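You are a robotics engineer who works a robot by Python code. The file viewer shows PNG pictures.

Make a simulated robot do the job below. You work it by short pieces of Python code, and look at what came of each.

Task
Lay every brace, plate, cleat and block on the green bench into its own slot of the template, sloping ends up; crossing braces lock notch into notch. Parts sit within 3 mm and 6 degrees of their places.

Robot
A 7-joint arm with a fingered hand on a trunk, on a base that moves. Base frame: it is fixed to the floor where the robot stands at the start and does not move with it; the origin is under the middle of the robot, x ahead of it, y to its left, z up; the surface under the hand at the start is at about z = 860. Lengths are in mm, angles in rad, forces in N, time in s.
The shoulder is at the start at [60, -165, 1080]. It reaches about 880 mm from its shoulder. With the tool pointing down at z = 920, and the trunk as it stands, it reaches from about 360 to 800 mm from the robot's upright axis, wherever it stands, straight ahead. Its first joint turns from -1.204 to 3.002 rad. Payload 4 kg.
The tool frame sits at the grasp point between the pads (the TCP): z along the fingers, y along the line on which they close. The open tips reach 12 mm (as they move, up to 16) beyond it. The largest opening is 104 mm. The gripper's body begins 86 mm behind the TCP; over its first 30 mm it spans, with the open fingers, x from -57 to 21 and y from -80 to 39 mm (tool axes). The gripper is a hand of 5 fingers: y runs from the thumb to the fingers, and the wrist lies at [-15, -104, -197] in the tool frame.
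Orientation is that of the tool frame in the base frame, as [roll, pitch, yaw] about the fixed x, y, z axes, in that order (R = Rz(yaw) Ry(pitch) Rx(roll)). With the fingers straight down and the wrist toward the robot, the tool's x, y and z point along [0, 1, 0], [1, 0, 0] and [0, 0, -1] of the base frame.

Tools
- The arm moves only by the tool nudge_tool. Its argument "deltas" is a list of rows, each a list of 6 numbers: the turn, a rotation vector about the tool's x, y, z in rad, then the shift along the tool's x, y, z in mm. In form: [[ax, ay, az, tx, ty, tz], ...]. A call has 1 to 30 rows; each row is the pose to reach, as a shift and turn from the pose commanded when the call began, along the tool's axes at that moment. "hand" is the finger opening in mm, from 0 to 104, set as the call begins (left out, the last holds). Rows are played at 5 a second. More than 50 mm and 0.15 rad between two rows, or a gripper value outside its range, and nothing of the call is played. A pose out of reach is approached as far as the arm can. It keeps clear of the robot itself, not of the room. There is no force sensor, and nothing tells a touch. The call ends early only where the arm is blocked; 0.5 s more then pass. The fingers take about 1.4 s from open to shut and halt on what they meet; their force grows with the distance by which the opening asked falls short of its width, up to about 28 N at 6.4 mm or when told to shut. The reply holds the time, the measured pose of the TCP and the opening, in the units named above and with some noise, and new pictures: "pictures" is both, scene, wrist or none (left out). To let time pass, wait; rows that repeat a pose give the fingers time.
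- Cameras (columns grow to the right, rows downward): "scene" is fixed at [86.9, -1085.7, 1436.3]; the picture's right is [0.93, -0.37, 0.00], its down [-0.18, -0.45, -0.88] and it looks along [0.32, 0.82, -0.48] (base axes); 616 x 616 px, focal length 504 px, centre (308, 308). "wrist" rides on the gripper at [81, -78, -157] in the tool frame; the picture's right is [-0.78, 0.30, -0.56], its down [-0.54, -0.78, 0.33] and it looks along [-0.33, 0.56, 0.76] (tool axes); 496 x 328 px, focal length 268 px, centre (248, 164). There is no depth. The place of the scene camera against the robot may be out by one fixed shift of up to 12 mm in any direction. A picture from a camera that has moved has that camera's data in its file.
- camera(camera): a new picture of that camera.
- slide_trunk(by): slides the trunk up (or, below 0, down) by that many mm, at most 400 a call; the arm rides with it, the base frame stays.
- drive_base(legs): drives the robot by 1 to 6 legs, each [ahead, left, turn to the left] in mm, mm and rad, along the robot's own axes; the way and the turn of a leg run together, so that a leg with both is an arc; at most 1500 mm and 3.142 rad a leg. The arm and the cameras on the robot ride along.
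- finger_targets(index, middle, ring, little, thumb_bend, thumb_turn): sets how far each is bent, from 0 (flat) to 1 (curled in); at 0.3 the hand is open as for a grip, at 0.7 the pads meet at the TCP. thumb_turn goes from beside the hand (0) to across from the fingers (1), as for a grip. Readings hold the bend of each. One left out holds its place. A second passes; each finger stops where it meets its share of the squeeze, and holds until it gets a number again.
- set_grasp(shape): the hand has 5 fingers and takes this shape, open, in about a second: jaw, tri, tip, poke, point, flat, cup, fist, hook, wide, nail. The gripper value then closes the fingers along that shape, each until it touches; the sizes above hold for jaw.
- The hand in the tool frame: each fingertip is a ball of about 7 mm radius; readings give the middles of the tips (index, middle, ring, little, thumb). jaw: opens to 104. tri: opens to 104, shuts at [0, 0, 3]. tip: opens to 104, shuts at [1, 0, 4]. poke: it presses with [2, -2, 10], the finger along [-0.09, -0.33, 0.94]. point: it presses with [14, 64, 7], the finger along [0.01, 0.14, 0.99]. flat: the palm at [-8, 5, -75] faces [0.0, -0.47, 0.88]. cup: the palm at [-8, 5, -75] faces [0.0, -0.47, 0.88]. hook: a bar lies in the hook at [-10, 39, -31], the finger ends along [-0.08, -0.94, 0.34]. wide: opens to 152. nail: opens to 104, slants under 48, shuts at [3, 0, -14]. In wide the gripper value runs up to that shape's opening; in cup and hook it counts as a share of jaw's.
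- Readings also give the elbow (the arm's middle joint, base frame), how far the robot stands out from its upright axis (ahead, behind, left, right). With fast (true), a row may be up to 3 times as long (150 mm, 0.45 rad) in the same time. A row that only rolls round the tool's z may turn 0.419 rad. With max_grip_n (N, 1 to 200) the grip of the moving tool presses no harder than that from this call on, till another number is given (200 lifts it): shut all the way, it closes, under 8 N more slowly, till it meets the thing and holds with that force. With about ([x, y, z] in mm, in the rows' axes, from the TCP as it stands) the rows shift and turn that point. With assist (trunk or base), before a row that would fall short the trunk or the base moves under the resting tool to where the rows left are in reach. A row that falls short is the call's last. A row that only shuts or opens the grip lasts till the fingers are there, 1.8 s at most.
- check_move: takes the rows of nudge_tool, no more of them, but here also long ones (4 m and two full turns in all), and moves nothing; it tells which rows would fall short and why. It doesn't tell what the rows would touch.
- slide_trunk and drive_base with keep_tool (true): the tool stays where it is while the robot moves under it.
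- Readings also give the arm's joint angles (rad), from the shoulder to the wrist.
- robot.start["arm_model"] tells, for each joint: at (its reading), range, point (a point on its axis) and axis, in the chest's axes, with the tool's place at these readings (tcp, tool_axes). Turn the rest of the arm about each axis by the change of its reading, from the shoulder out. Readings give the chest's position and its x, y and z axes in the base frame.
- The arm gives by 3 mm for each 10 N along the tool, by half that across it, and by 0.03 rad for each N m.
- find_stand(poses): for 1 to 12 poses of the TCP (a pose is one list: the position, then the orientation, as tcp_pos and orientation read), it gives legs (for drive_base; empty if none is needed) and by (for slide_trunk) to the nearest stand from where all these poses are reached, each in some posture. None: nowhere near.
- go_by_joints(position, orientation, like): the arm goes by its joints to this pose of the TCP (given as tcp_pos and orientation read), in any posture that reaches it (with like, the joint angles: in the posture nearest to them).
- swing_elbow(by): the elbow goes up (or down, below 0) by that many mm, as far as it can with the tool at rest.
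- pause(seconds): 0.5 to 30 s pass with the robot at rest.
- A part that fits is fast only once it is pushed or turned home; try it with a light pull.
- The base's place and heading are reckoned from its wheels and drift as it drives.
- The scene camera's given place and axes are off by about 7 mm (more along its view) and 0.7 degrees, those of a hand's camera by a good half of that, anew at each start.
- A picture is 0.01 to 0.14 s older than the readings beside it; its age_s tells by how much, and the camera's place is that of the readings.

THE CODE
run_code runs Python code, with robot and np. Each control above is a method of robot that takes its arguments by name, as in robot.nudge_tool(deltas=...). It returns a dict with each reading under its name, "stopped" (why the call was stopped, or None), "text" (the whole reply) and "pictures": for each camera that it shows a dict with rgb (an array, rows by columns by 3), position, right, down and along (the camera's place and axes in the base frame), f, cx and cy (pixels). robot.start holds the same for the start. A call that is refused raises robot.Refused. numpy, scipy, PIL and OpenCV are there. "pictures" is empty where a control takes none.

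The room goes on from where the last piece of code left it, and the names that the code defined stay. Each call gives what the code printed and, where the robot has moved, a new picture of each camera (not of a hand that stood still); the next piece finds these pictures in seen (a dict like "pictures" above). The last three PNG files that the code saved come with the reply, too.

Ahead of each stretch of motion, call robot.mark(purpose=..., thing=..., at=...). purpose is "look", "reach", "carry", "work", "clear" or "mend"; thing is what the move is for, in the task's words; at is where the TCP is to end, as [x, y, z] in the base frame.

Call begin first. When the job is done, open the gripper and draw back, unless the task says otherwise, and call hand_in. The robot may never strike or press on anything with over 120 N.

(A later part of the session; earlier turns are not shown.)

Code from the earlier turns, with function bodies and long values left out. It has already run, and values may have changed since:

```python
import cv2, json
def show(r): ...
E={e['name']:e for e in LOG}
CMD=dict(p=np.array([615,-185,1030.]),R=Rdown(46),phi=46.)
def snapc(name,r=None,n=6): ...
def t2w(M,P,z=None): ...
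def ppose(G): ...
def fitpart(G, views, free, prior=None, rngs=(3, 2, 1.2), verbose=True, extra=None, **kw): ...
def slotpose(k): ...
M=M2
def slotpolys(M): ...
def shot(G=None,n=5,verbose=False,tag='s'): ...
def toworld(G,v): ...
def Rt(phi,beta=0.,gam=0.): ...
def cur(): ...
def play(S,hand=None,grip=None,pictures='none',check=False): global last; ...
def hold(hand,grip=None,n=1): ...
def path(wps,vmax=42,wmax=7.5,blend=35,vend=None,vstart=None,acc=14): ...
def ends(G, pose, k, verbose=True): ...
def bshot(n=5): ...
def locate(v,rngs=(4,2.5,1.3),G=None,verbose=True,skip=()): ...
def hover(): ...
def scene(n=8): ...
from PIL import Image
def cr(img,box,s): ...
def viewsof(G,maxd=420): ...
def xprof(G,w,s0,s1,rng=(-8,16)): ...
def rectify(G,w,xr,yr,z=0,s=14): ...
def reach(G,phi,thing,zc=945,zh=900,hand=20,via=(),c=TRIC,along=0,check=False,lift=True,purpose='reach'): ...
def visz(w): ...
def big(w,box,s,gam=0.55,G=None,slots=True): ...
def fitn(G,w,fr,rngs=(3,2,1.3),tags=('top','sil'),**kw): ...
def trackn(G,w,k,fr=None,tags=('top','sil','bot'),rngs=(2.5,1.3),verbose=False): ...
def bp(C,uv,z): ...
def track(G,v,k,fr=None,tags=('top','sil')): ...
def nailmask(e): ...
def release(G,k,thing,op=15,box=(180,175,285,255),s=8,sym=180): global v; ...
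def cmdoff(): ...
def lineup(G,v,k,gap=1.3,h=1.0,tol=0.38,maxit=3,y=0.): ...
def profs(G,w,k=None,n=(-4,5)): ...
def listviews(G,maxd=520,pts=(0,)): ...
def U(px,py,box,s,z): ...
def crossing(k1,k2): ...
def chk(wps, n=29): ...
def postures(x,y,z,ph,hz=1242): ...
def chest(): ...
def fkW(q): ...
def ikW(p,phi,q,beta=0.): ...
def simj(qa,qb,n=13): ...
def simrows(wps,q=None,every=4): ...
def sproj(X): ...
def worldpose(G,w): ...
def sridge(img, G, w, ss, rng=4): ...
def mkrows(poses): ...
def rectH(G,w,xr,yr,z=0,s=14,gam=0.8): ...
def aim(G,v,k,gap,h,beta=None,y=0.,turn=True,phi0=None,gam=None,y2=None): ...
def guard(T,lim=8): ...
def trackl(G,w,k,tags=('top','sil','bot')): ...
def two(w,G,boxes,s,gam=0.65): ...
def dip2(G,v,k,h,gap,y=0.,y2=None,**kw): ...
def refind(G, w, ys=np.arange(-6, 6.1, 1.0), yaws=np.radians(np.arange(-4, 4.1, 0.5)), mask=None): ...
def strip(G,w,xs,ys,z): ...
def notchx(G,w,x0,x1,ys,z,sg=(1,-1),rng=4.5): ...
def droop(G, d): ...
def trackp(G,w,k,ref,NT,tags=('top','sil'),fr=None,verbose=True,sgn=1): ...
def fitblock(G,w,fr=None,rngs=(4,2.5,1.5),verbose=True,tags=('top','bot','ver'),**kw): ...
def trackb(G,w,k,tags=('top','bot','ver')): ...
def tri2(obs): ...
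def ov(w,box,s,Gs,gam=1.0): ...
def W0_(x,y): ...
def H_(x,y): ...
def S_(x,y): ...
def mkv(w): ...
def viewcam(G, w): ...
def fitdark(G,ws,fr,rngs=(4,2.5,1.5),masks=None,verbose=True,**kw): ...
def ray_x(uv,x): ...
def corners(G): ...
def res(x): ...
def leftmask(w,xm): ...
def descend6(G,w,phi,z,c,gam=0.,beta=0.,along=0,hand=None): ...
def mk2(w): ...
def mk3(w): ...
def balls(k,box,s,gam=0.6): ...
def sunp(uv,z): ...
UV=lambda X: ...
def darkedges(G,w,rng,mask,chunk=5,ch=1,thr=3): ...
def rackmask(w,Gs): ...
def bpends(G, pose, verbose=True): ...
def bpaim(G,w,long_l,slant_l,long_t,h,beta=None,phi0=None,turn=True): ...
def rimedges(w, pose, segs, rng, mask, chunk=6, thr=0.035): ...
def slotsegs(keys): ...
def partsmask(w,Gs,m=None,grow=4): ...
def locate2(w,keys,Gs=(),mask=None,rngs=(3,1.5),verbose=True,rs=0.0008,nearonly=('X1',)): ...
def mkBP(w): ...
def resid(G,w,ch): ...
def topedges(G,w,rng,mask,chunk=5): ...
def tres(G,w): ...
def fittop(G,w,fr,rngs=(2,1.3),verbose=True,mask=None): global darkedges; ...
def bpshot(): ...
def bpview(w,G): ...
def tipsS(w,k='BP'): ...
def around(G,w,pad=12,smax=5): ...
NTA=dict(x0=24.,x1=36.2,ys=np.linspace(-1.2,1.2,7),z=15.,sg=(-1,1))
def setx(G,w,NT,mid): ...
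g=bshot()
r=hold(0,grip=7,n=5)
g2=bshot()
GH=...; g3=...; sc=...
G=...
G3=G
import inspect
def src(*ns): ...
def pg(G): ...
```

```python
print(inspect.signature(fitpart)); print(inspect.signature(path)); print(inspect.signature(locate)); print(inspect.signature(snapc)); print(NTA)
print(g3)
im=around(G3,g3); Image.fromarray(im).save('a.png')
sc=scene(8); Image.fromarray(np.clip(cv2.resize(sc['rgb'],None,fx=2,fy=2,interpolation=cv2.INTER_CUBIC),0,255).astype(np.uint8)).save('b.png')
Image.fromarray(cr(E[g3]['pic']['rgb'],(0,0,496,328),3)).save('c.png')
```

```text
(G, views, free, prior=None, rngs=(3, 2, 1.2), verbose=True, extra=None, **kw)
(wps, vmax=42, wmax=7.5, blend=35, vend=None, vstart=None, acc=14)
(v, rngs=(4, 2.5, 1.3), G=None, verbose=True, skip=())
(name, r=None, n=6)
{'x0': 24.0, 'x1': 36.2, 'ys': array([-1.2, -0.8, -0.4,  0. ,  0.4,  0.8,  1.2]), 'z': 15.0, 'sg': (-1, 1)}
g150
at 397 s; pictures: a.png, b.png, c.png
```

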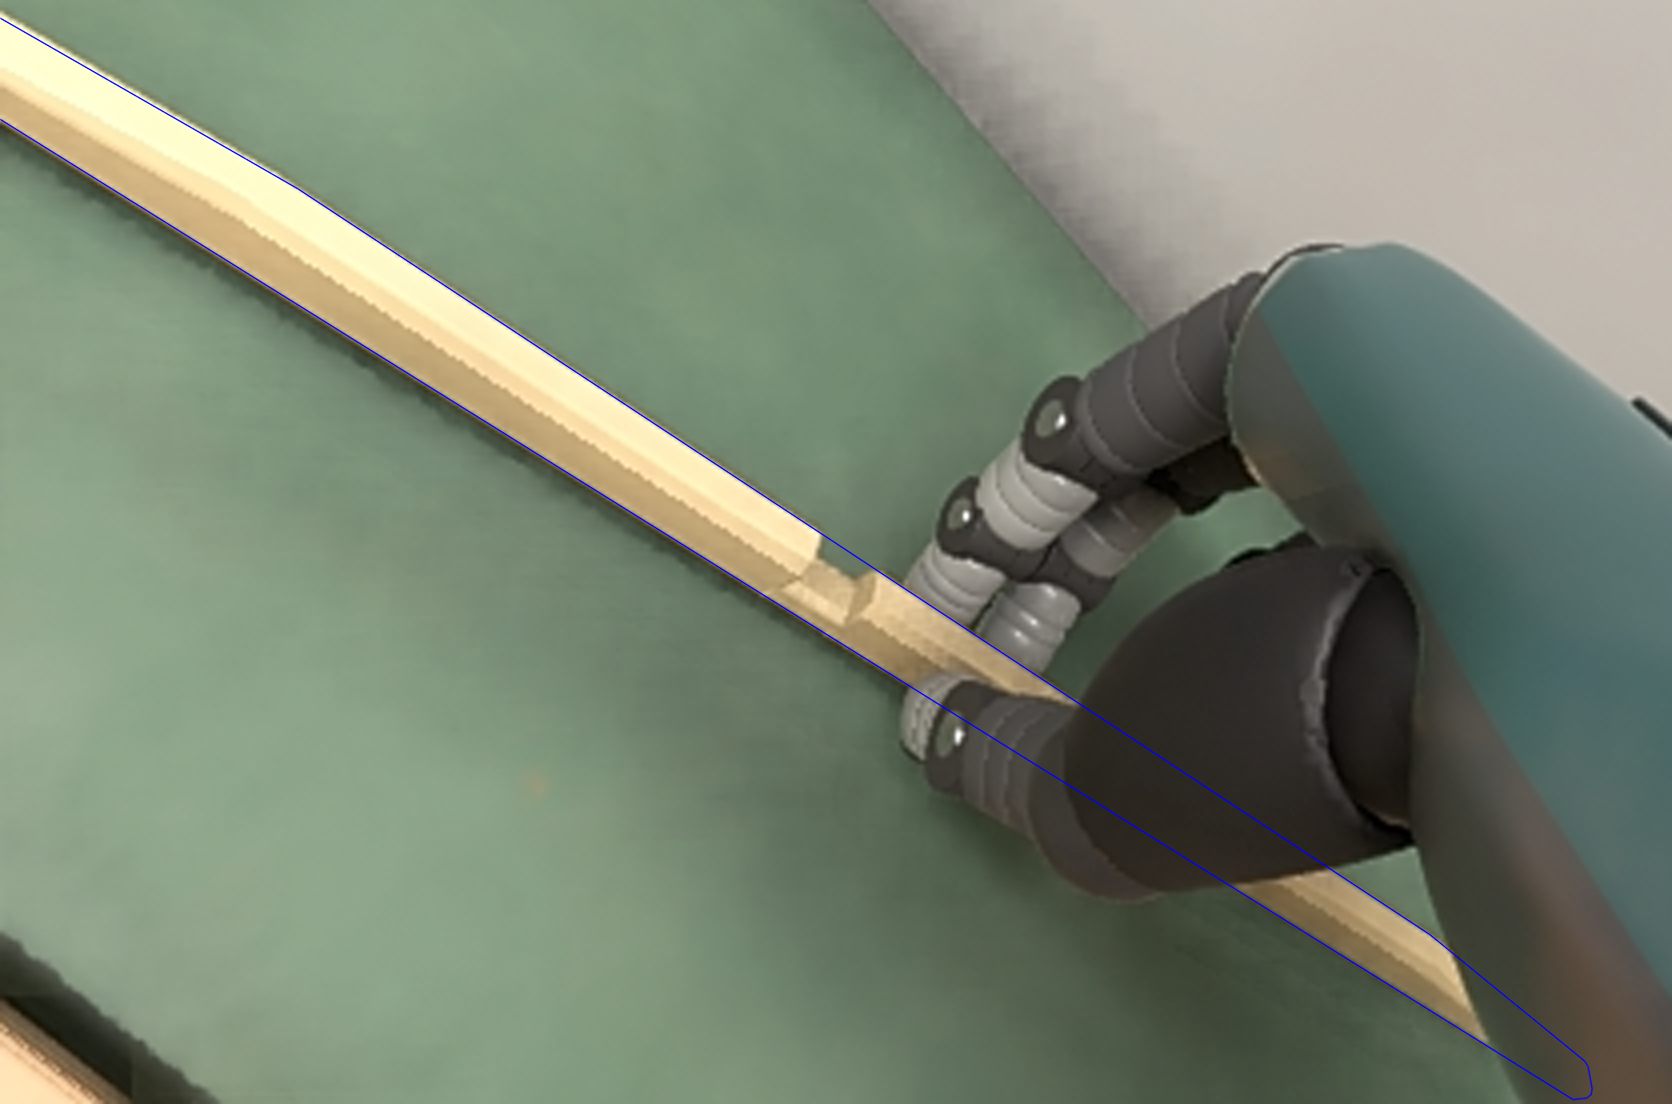

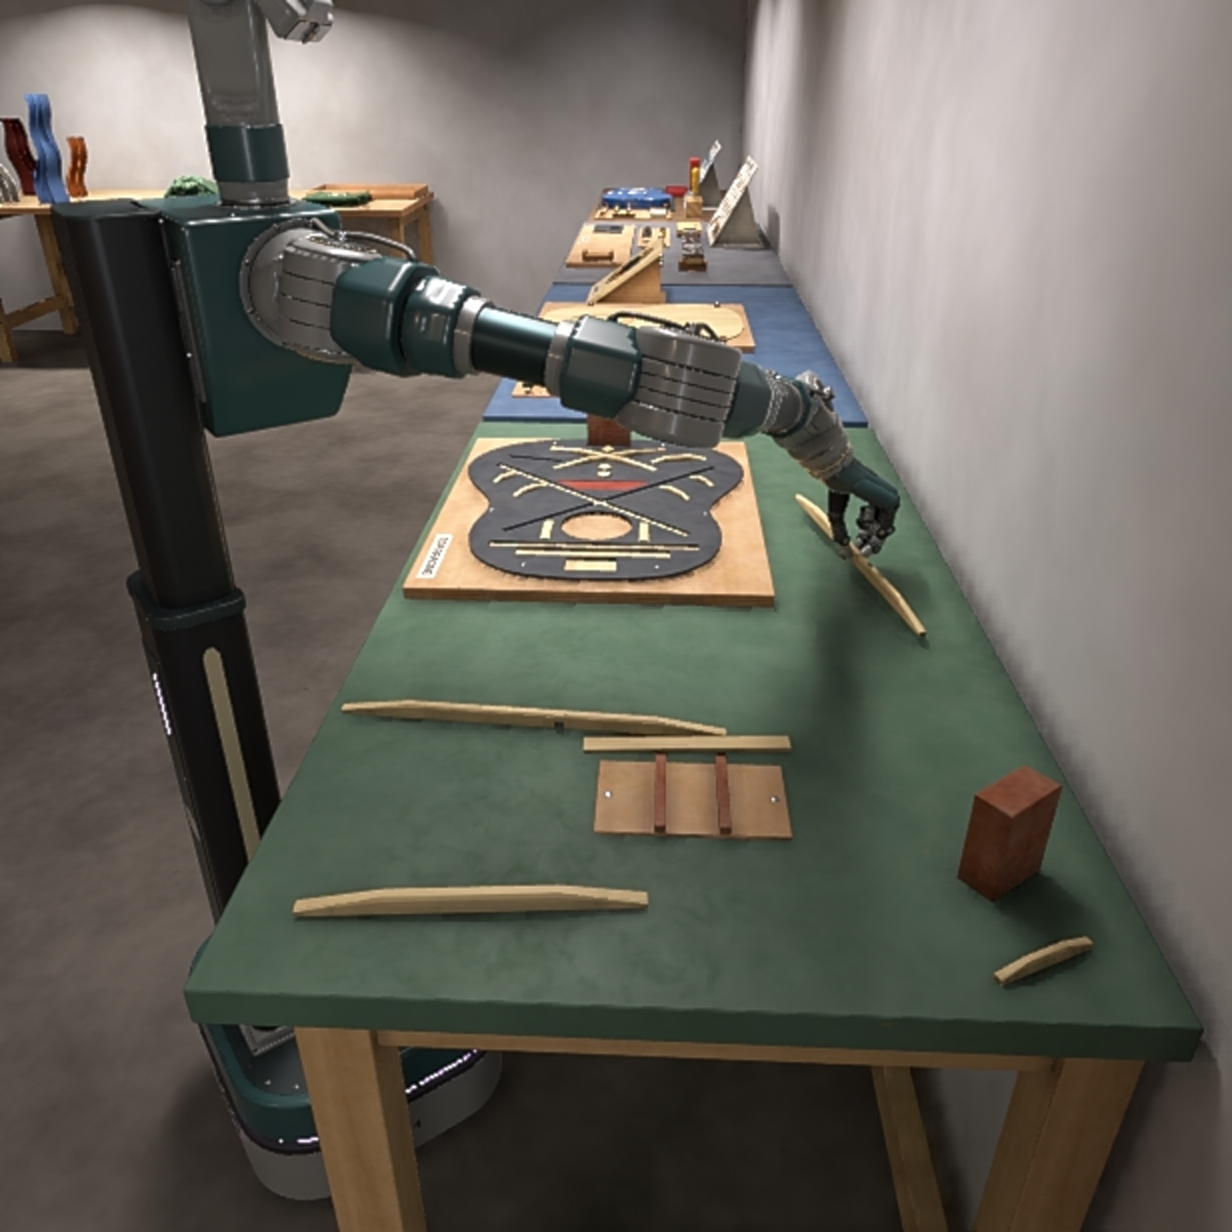

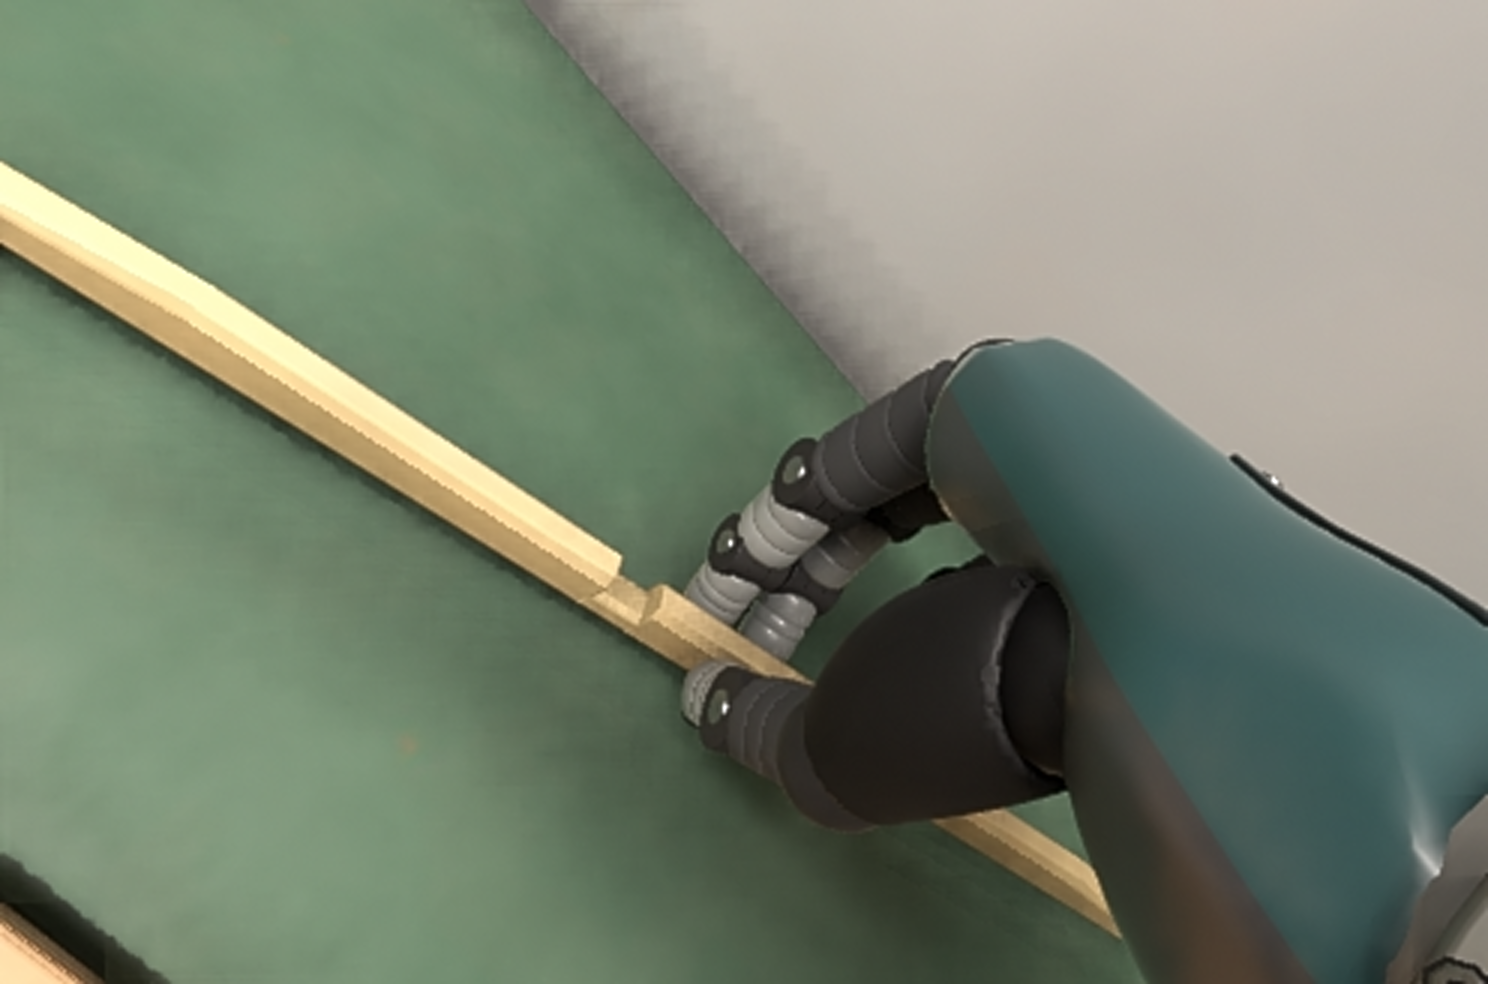

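```python
import copy
def cl(G): return {k:v for k,v in G.items() if k!='_ms'}
ss=np.array([-180,-150,-120,-90,-60,60,90,120,150,180])
for pit in (-1.5,-1,-.5,0,.5,1,1.5):
    G=cl(G3); G['pit']=np.radians(pit)
    fitpart(G,[g3],dict(y=3,yaw=.05,z=1.5,rol=.05),prior=dict(y=G3['y'],yaw=G3['yaw'],z=G3['z'],rol=G3['rol']),rngs=(3,2,1.2),chunk=4,thr=6,mask=mk3(g3),tags=('top','sil','bot'),verbose=(pit in(-1,0,1)))
    p,R=worldpose(G,g3)
    print(pit,'y %.2f z %.2f yaw %.2f rol %.1f'%(G['y'],G['z'],np.degrees(G['yaw']),np.degrees(G['rol'])),'lead up %.2f'%np.degrees(np.arcsin(R[2,0])),np.round(sridge(sc['rgb'],G,g3,ss),1))
print(slotpose('X1'),slotpose('X2'))
```

```text
-1.5 y -2.57 z 9.00 yaw -1.34 rol 5.4 lead up 1.70 [-3.7 -2.3 -1.6 -2.7 -2.4 -8.8 -3.6 -3.8 -4.  -4. ]
n 112 med 0.05 out 0 | y -3.12(0.28) yaw -1.58(0.02)deg z 7.80(0.70) rol 5.08(0.62)deg
-1 y -3.12 z 7.80 yaw -1.58 rol 5.1 lead up 1.20 [-4.6 -3.3 -2.8 -4.2 -3.8 -9.3 -3.7 -3.9 -3.9 -3.7]
-0.5 y -3.64 z 6.61 yaw -1.80 rol 4.8 lead up 0.70 [-5.4 -4.4 -4.1 -5.7 -5.2 -9.6 -3.8 -4.  -3.8 -3.4]
n 112 med 0.08 out 3 | y -4.12(0.31) yaw -2.03(0.02)deg z 5.52(0.77) rol 4.63(0.66)deg
0 y -4.12 z 5.52 yaw -2.03 rol 4.6 lead up 0.20 [-6.1 -5.4 -5.4 -6.9 -6.6 -9.7 -3.8 -4.  -3.6 -3.1]
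0.5 y -4.67 z 4.25 yaw -2.25 rol 4.4 lead up -0.30 [-6.8 -6.3 -6.7 -7.9 -8.3 -9.7 -4.  -4.1 -3.6 -2.8]
n 112 med 0.12 out 5 | y -4.54(0.40) yaw -2.47(0.02)deg z 4.63(0.99) rol 5.20(0.82)deg
1 y -4.54 z 4.63 yaw -2.47 rol 5.2 lead up -0.80 [-7.2 -6.7 -7.2 -8.1 -8.5 -9.5 -3.7 -3.3 -2.4 -1.4]
1.5 y -4.15 z 5.57 yaw -2.67 rol 6.5 lead up -1.30 [-7.5 -7.1 -7.5 -8.3 -8.2 -8.7 -3.4 -2.2 -0.8  0.3]
(array([589.62270911, 192.52663635, 885.94066388]), np.float64(16.991305710735876)) (array([548.08854456, 210.94386444, 885.94066388]), np.float64(114.97159122360132))
at 397 s; pictures: none, as the robot has not moved
```

```python
for pit in (-2.5,-2,-1.5,-1,-.5,0,.5):
    G=cl(G3); G['pit']=np.radians(pit)
    fitpart(G,[g3],dict(y=3,yaw=.05,rol=.1),prior=dict(y=G3['y'],yaw=G3['yaw'],rol=G3['rol']),rngs=(3,2,1.2),chunk=4,thr=6,mask=mk3(g3),tags=('top','sil','bot'),verbose=True)
    p,R=worldpose(G,g3)
    print('   ',pit,'lead up %.2f'%np.degrees(np.arcsin(R[2,0])),np.round(sridge(sc['rgb'],G,g3,ss),1))
G=cl(G3); fitpart(G,[g3],dict(y=3,yaw=.05,rol=.1,pit=.05,H=.5),rngs=(3,2,1.2),chunk=4,thr=6,mask=mk3(g3),tags=('top','sil','bot')); G4=G
print(np.round(sridge(sc['rgb'],G,g3,ss),1))
# scene overlay
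box=(385,235,475,330); s=12
im=cr(np.clip(sc['rgb'],0,255).astype(np.uint8),box,s).copy()
for GG,col in ((G3,(255,0,0)),(G4,(0,0,255))):
    p,R=worldpose(GG,g3)
    for sx in (-195,195):
        for yy in (-4.25,4.25):
            for hh in (0,5.1):
                u=sproj(p+R@[sx,yy,hh]); cv2.circle(im,(int((u[0]-box[0])*s),int((u[1]-box[1])*s)),2,col,-1)
Image.fromarray(im).save('a.png')
```

```text
n 110 med 0.05 out 0 | y -0.87(0.04) yaw -0.87(0.01)deg rol 7.44(0.26)deg
    -2.5 lead up 2.70 [-0.3  0.3  1.7  0.9  1.3 -4.6 -3.9 -2.9 -3.1 -3.4]
n 112 med 0.04 out 0 | y -0.93(0.04) yaw -1.11(0.01)deg rol 8.09(0.27)deg
    -2 lead up 2.20 [-1.1 -0.3  1.   0.4  0.9 -3.8 -3.9 -2.4 -2.2 -2.3]
n 110 med 0.06 out 0 | y -1.00(0.04) yaw -1.35(0.02)deg rol 8.70(0.28)deg
    -1.5 lead up 1.70 [-1.9 -1.   0.3 -0.2  0.4 -2.9 -3.9 -1.8 -1.3 -1.2]
n 110 med 0.06 out 9 | y -1.05(0.04) yaw -1.59(0.02)deg rol 9.29(0.29)deg
    -1 lead up 1.20 [-2.7 -1.6 -0.4 -0.8 -0.  -2.1 -3.9 -1.2 -0.4 -0.1]
n 111 med 0.06 out 14 | y -1.06(0.04) yaw -1.80(0.02)deg rol 9.93(0.31)deg
    -0.5 lead up 0.70 [-3.6 -2.4 -1.2 -1.4 -0.5 -1.3 -3.8 -0.7  0.6  1. ]
n 112 med 0.08 out 21 | y -1.11(0.04) yaw -2.02(0.02)deg rol 10.62(0.32)deg
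    0 lead up 0.20 [-4.3 -3.2 -2.  -2.1 -1.  -0.6 -3.8 -0.1  1.5  2.1]
n 111 med 0.08 out 21 | y -1.12(0.04) yaw -2.23(0.02)deg rol 11.35(0.34)deg
    0.5 lead up -0.30 [-5.  -4.  -2.8 -2.8 -1.5  0.  -3.9  0.5  2.3  3.2]
n 111 med 0.04 out 0 | y -0.81(0.09) yaw -0.72(0.10)deg rol 6.35(2.15)deg pit -2.80(0.21)deg H 13.77(0.46)
[ 0.3  0.8  2.1  1.2  1.5 -5.3 -3.8 -3.3 -3.7 -4.1]
at 397 s; pictures: a.png
```

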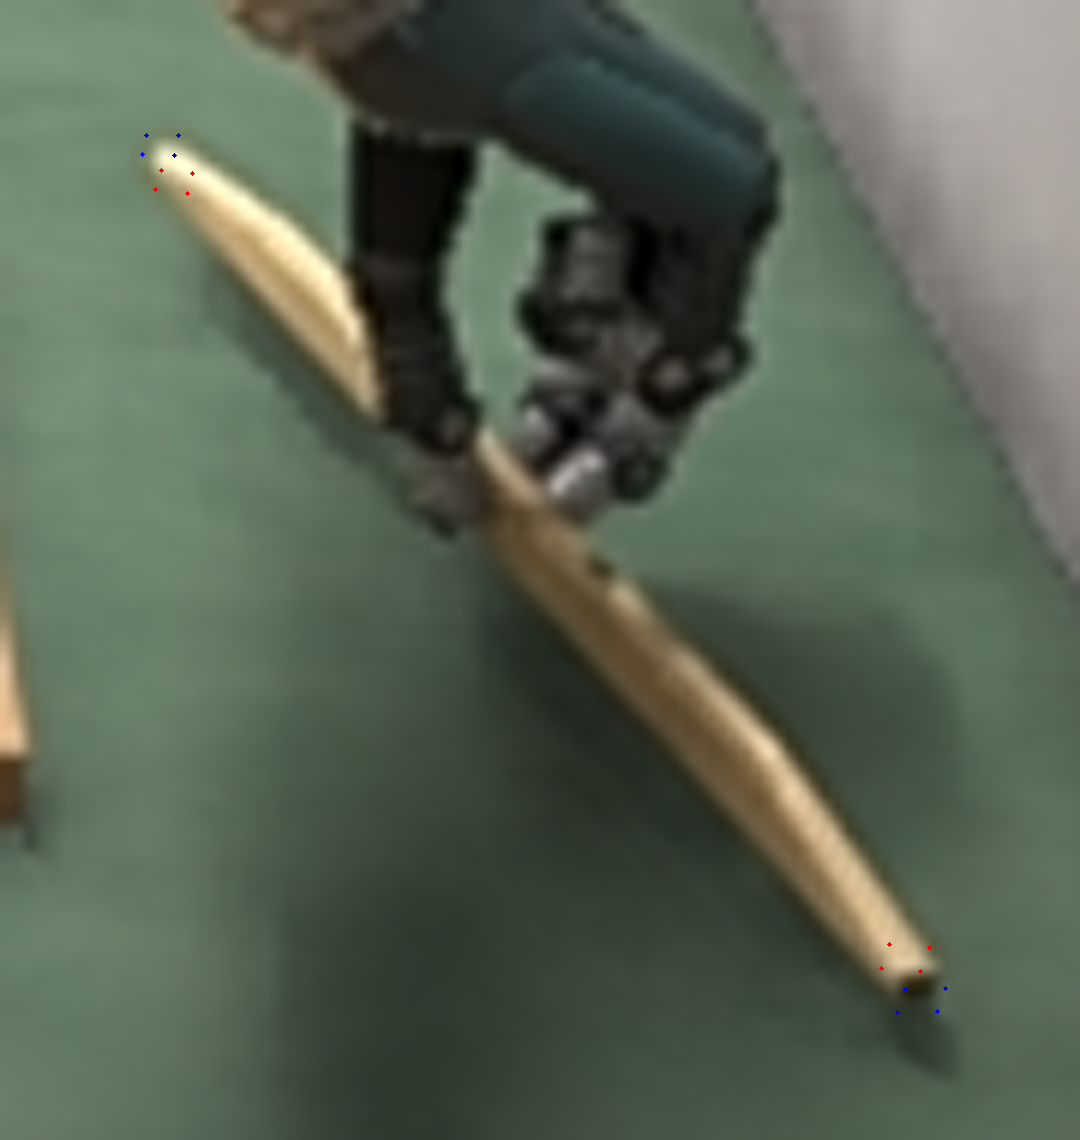

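```python
G=cl(G3); G['pit']=np.radians(-1.8)
fitpart(G,[g3],dict(y=3,yaw=.05,rol=.1),rngs=(3,2,1.2),chunk=4,thr=6,mask=mk3(g3),tags=('top','sil','bot')); setx(G,g3,NTA,30.1); GH=G; print(pg(GH))
T=aim(GH,None,'X1',gap=2.5,h=9,beta=3.0,phi0=108,gam=-5); print(T); ends(GH,(T[:3],Rt(*T[3:])),'X1')
c0=cur(); W=[np.r_[c0[:2]+[-3,4],926,c0[3]+1,1,0],np.r_[T[:2]+[8,-14],938,T[3]-5,2.5,-4],T]
S=path(W,blend=35,vmax=26,wmax=5.6,acc=3,vstart=3,vend=4); print(len(S))
p,R=ppose(GH)
for s in S:
    Rr=Rt(*s[3:]); e=[s[:3]+Rr@(p+R[:,0]*k) for k in(195,-195)]
    print(np.round(s,1),np.round(e[0]),np.round(e[1]))
chk(W)
```

```text
n 111 med 0.06 out 0 | y -0.96(0.04) yaw -1.21(0.01)deg rol 8.32(0.27)deg
notch [24.26 35.94] width 11.68
{'x': 0.5, 'y': -0.94, 'z': 12.94, 'yaw': -0.02, 'L': 390.0, 'W': 8.5, 'H': 13.64, 'he': 5.09, 'r0': 69.53, 'skipx': '..', 'hand': 1.0, 'pit': -0.03, 'rol': 0.15, '_ms': '..'}
[591.47777449 192.89337215 911.67321673 108.03848708   3.          -5.        ]
X1 lead gap 2.50 y 0.00 h 9.00 | tail gap -1.61 y 0.00 h 16.49 | turn 0.00 roll 3.3
29
[805.3 -98.6 895.   -8.    0.1   0. ] [836.  94. 888.] [ 773. -290.  876.]
[804.7 -97.8 902.4  -7.8   0.3   0. ] [834.  95. 894.] [ 773. -290.  884.]
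[803.6 -96.2 912.6  -7.3   0.6  -0. ] [832.  97. 904.] [ 774. -289.  896.]
[799.  -90.  922.5  -5.    0.9  -0.1] [819. 104. 913.] [ 777. -284.  907.]
[792.4 -81.2 926.2  -1.5   1.1  -0.2] [801. 114. 916.] [ 782. -276.  911.]
[784.7 -70.8 927.1   2.6   1.1  -0.4] [779. 124. 916.] [ 789. -266.  912.]
[775.9 -58.9 927.6   7.4   1.2  -0.5] [754. 135. 917.] [ 796. -253.  913.]
[765.9 -45.5 928.2  12.8   1.3  -0.7] [726. 146. 917.] [ 804. -236.  913.]
[755.7 -31.6 928.8  18.4   1.3  -0.9] [697. 155. 917.] [ 813. -218.  914.]
[745.4 -17.8 929.4  24.    1.4  -1.1] [669. 162. 918.] [ 820. -198.  915.]
[735.1  -4.  930.   29.5   1.5  -1.3] [642. 167. 918.] [ 827. -176.  916.]
[724.9   9.9 930.6  35.1   1.6  -1.5] [615. 171. 918.] [ 833. -152.  917.]
[714.6  23.7 931.2  40.7   1.7  -1.7] [590. 174. 919.] [ 838. -127.  918.]
[704.3  37.5 931.8  46.2   1.7  -1.9] [566. 175. 919.] [ 842. -100.  918.]
[694.1  51.4 932.4  51.8   1.8  -2.1] [543. 175. 920.] [844. -73. 919.]
[683.8  65.2 933.   57.3   1.9  -2.3] [521. 173. 920.] [846. -44. 920.]
[673.5  79.1 933.6  62.9   2.   -2.5] [501. 171. 920.] [845. -13. 921.]
[663.3  92.9 934.2  68.5   2.   -2.7] [483. 168. 921.] [843.  17. 922.]
[653.  106.7 934.8  74.    2.1  -2.9] [467. 164. 921.] [839.  49. 923.]
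[642.7 120.6 935.4  79.6   2.2  -3.1] [452. 159. 921.] [834.  81. 924.]
[632.5 134.4 936.1  85.2   2.3  -3.4] [439. 154. 922.] [826. 114. 924.]
[622.9 147.4 936.6  90.4   2.3  -3.5] [428. 150. 922.] [818. 145. 925.]
[614.4 158.8 937.1  94.9   2.4  -3.7] [420. 146. 922.] [809. 172. 926.]
[607.2 168.6 936.7  98.9   2.5  -3.9] [414. 142. 922.] [800. 195. 926.]
[601.3 177.  934.  102.2   2.6  -4.1] [410. 139. 919.] [793. 214. 923.]
[596.7 183.9 927.9 104.8   2.7  -4.4] [407. 138. 912.] [786. 230. 918.]
[594.  188.4 920.1 106.4   2.8  -4.7] [406. 137. 904.] [782. 240. 910.]
[592.4 191.3 914.7 107.5   2.9  -4.9] [405. 136. 898.] [780. 247. 905.]
[591.5 192.9 911.7 108.    3.   -5. ] [405. 136. 895.] [778. 250. 902.]
every row is in reach
at 397 s; pictures: scene, wrist
```

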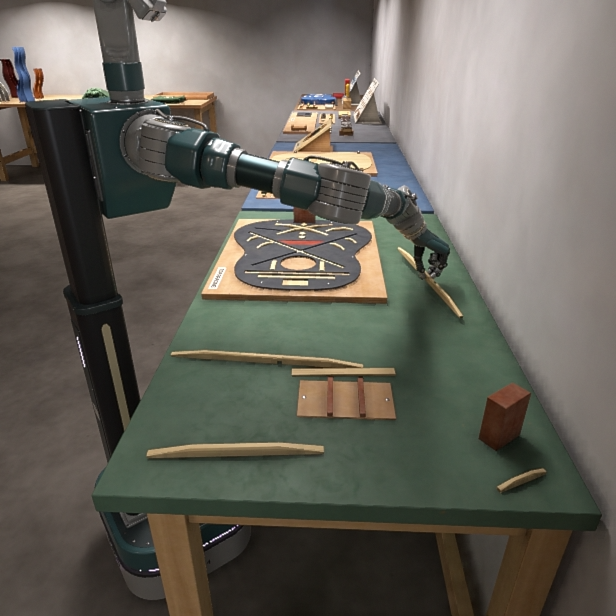

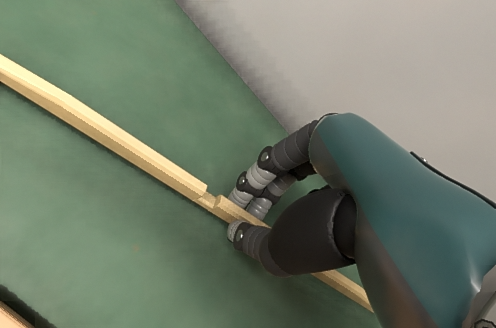

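```python
T=aim(GH,None,'X1',gap=2.5,h=12,beta=3.0,phi0=108,gam=-5)
W=[np.r_[c0[:2]+[-3,4],928,c0[3]+1,1,0],np.r_[T[:2]+[6,-9],938,T[3]-3,2.5,-4],T]
robot.mark(purpose='carry',thing='brace',at=list(map(float,T[:3])))
S=path(W,blend=35,vmax=26,wmax=5.7,acc=3,vstart=3,vend=4); print(len(S))
S=np.vstack([S,S[-1:]])[:30] if len(S)<=30 else S
assert len(S)<=30
r=play(S); show(r); print(r['opening'])
v=shot(GH,verbose=True)
G=cl(GH); fitpart(G,[v],dict(y=3,yaw=.05,rol=.1,pit=.05),rngs=(4,3,2,1.2),chunk=4,thr=6,mask=mk3(v),tags=('top','sil','bot')); ends(G,E[v]['pose'],'X1')
a,b=big(v,(0,0,400,328),4,G=G,gam=0.8); Image.fromarray(b).save('a.png')
```

```text
29
t 403.3 tcp [589.7 192.1 914.3] phi 108.20 z-ax [ 0.017  0.097 -0.995] open 4.0 stopped None
  q [1.314, 0.693, -1.62, 1.625, 1.922, -0.826, -0.969] elbow [496.7, -204.6, 1172.0] chest [99.6, 69.6, 1241.1]
4.0
s151 n 86 46 med 0.05 out 0 vs readings [-0.2  0.3  0.1] [-0.7  0.5  0.2] sd [0.05 0.09 0.16] | vs cmd [-1.58  0.53 -0.63]
n 104 med 0.05 out 11 | y -4.38(0.08) yaw 0.97(0.12)deg rol 25.57(1.13)deg pit -7.58(0.27)deg
X1 lead gap 2.00 y -11.31 h 31.41 | tail gap 0.64 y 6.42 h -1.78 | turn 2.61 roll 20.8
at 403 s; pictures: scene, wrist, a.png
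```

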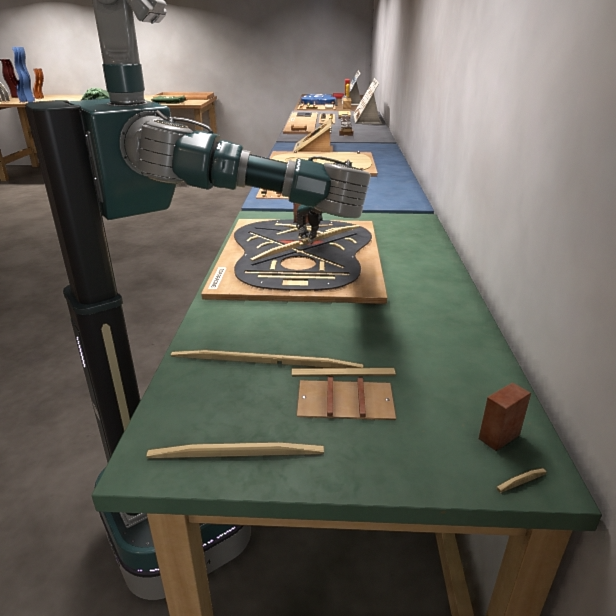

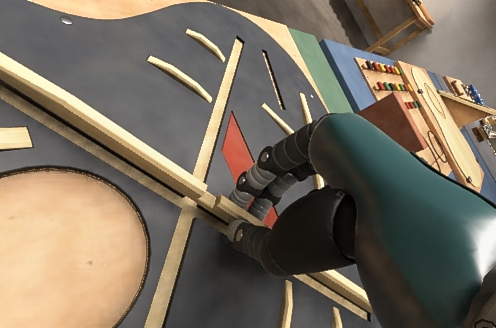

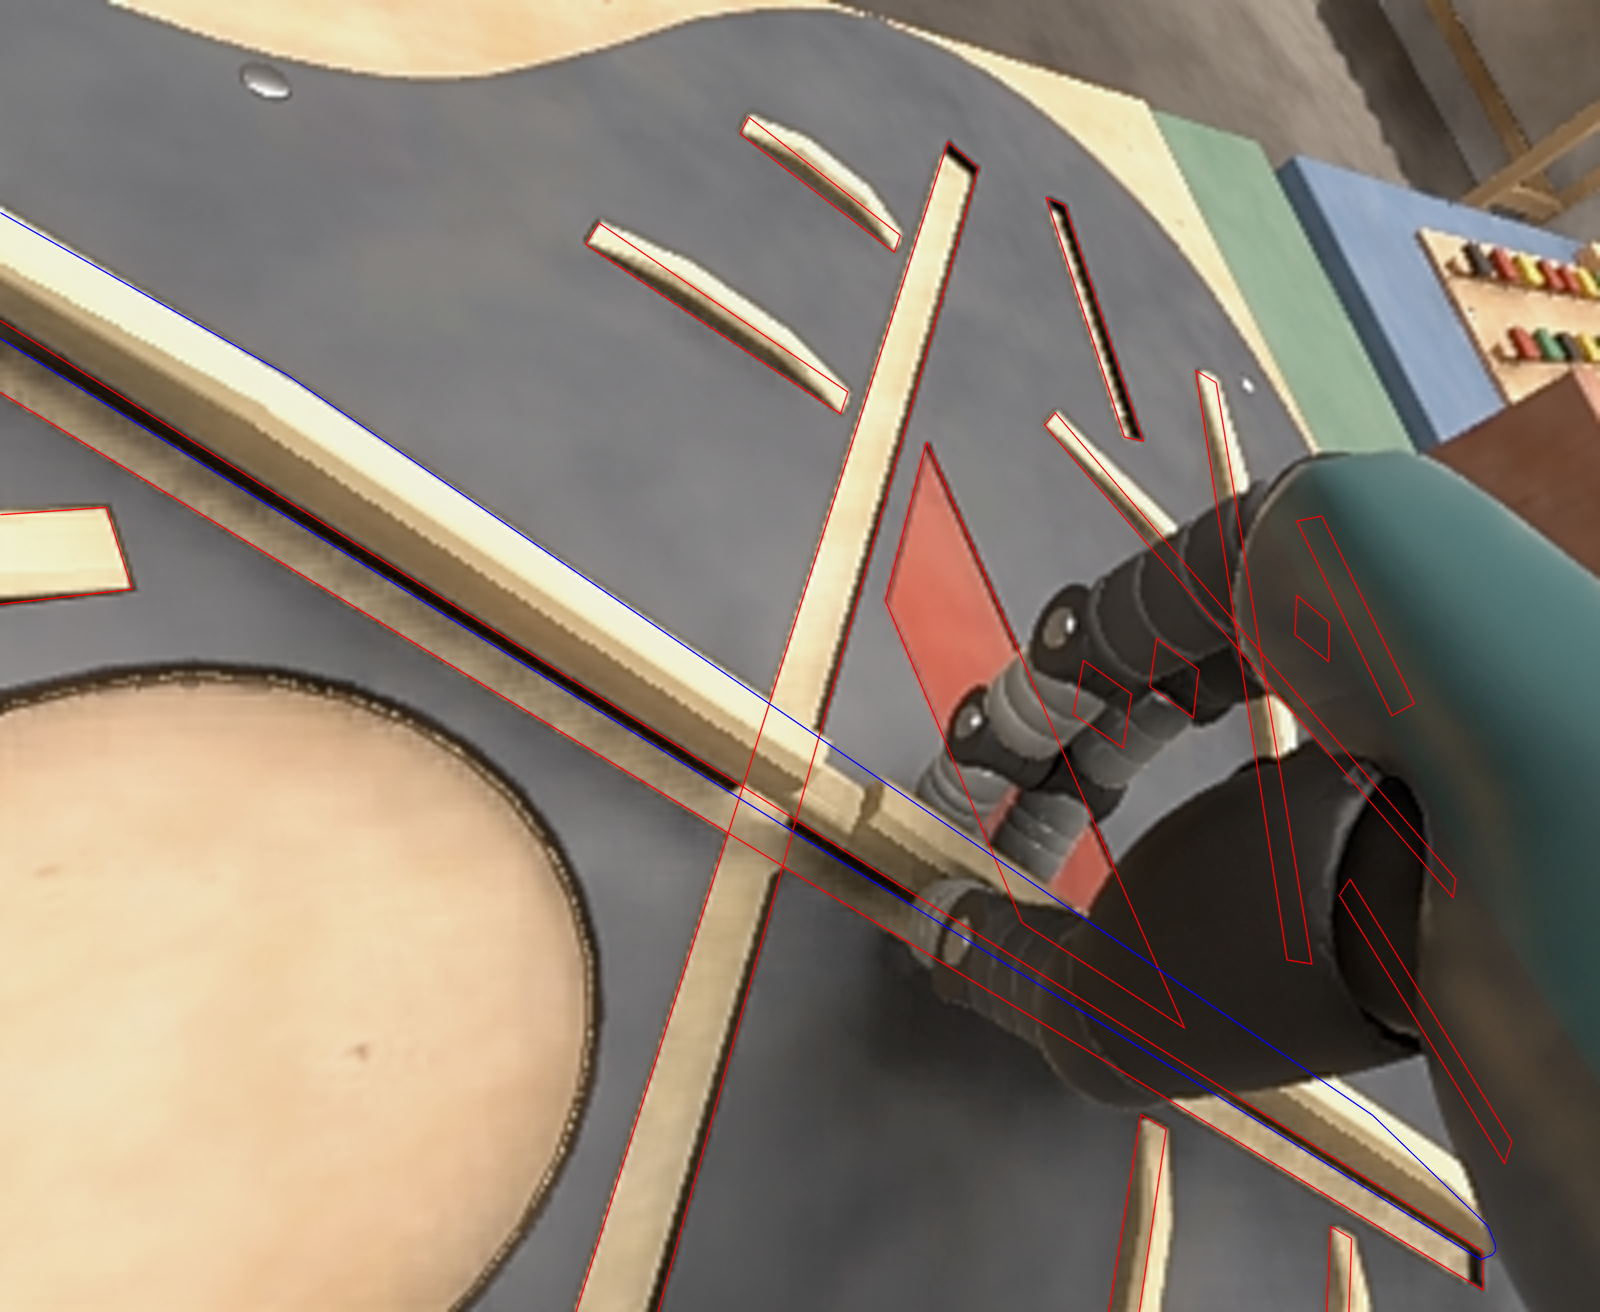

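```python
h1=v
G=cl(GH); fitpart(G,[v],dict(y=1,yaw=.01,rol=.03,pit=.01),rngs=(1.5,1.2),chunk=4,thr=6,mask=mk3(v),tags=('top','sil','bot')); ends(G,E[v]['pose'],'X1')
G5=G
G=cl(GH); fitpart(G,[v],dict(y=1,yaw=.01),rngs=(1.5,1.2),chunk=4,thr=6,mask=mk3(v),tags=('top','sil','bot')); ends(G,E[v]['pose'],'X1')
a,b=big(v,(0,40,260,240),7,G=G5,gam=0.8); Image.fromarray(b).save('a.png')
a,b=big(v,(280,255,390,328),8,G=G5,gam=0.8); Image.fromarray(np.hstack([a,b])).save('b.png')
sc=scene(8); print(np.round(sridge(sc['rgb'],G5,v,ss),1))
box=(240,215,375,280); s=13
im=cr(np.clip(sc['rgb'],0,255).astype(np.uint8),box,s).copy()
for GG,col in ((GH,(255,0,0)),(G5,(0,0,255))):
    p,R=worldpose(GG,v)
    for sx in (-195,195):
        for yy in (-4.25,4.25):
            for hh in (0,5.1):
                u=sproj(p+R@[sx,yy,hh]); cv2.circle(im,(int((u[0]-box[0])*s),int((u[1]-box[1])*s)),2,col,-1)
for q in slotpolys(M)['X1']:
    u=sproj(t2w(M,q)); cv2.circle(im,(int((u[0]-box[0])*s),int((u[1]-box[1])*s)),2,(0,255,0),-1)
Image.fromarray(im).save('c.png')
```

```text
n 112 med 0.05 out 0 | y -1.30(0.04) yaw -1.34(0.09)deg rol 9.97(0.42)deg pit -2.36(0.19)deg
X1 lead gap 1.03 y 1.12 h 14.71 | tail gap -0.20 y 0.13 h 15.47 | turn -0.15 roll 4.9
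n 112 med 0.20 out 2 | y -1.15(0.02) yaw -1.62(0.01)deg
X1 lead gap 1.04 y 2.40 h 12.91 | tail gap -0.18 y -0.85 h 17.29 | turn -0.48 roll 3.2
[ 5.2  4.1  3.3  4.8  2.7  0.1 -1.  -1.5 -2.2 -3.4]
at 403 s; pictures: a.png, b.png, c.png
```

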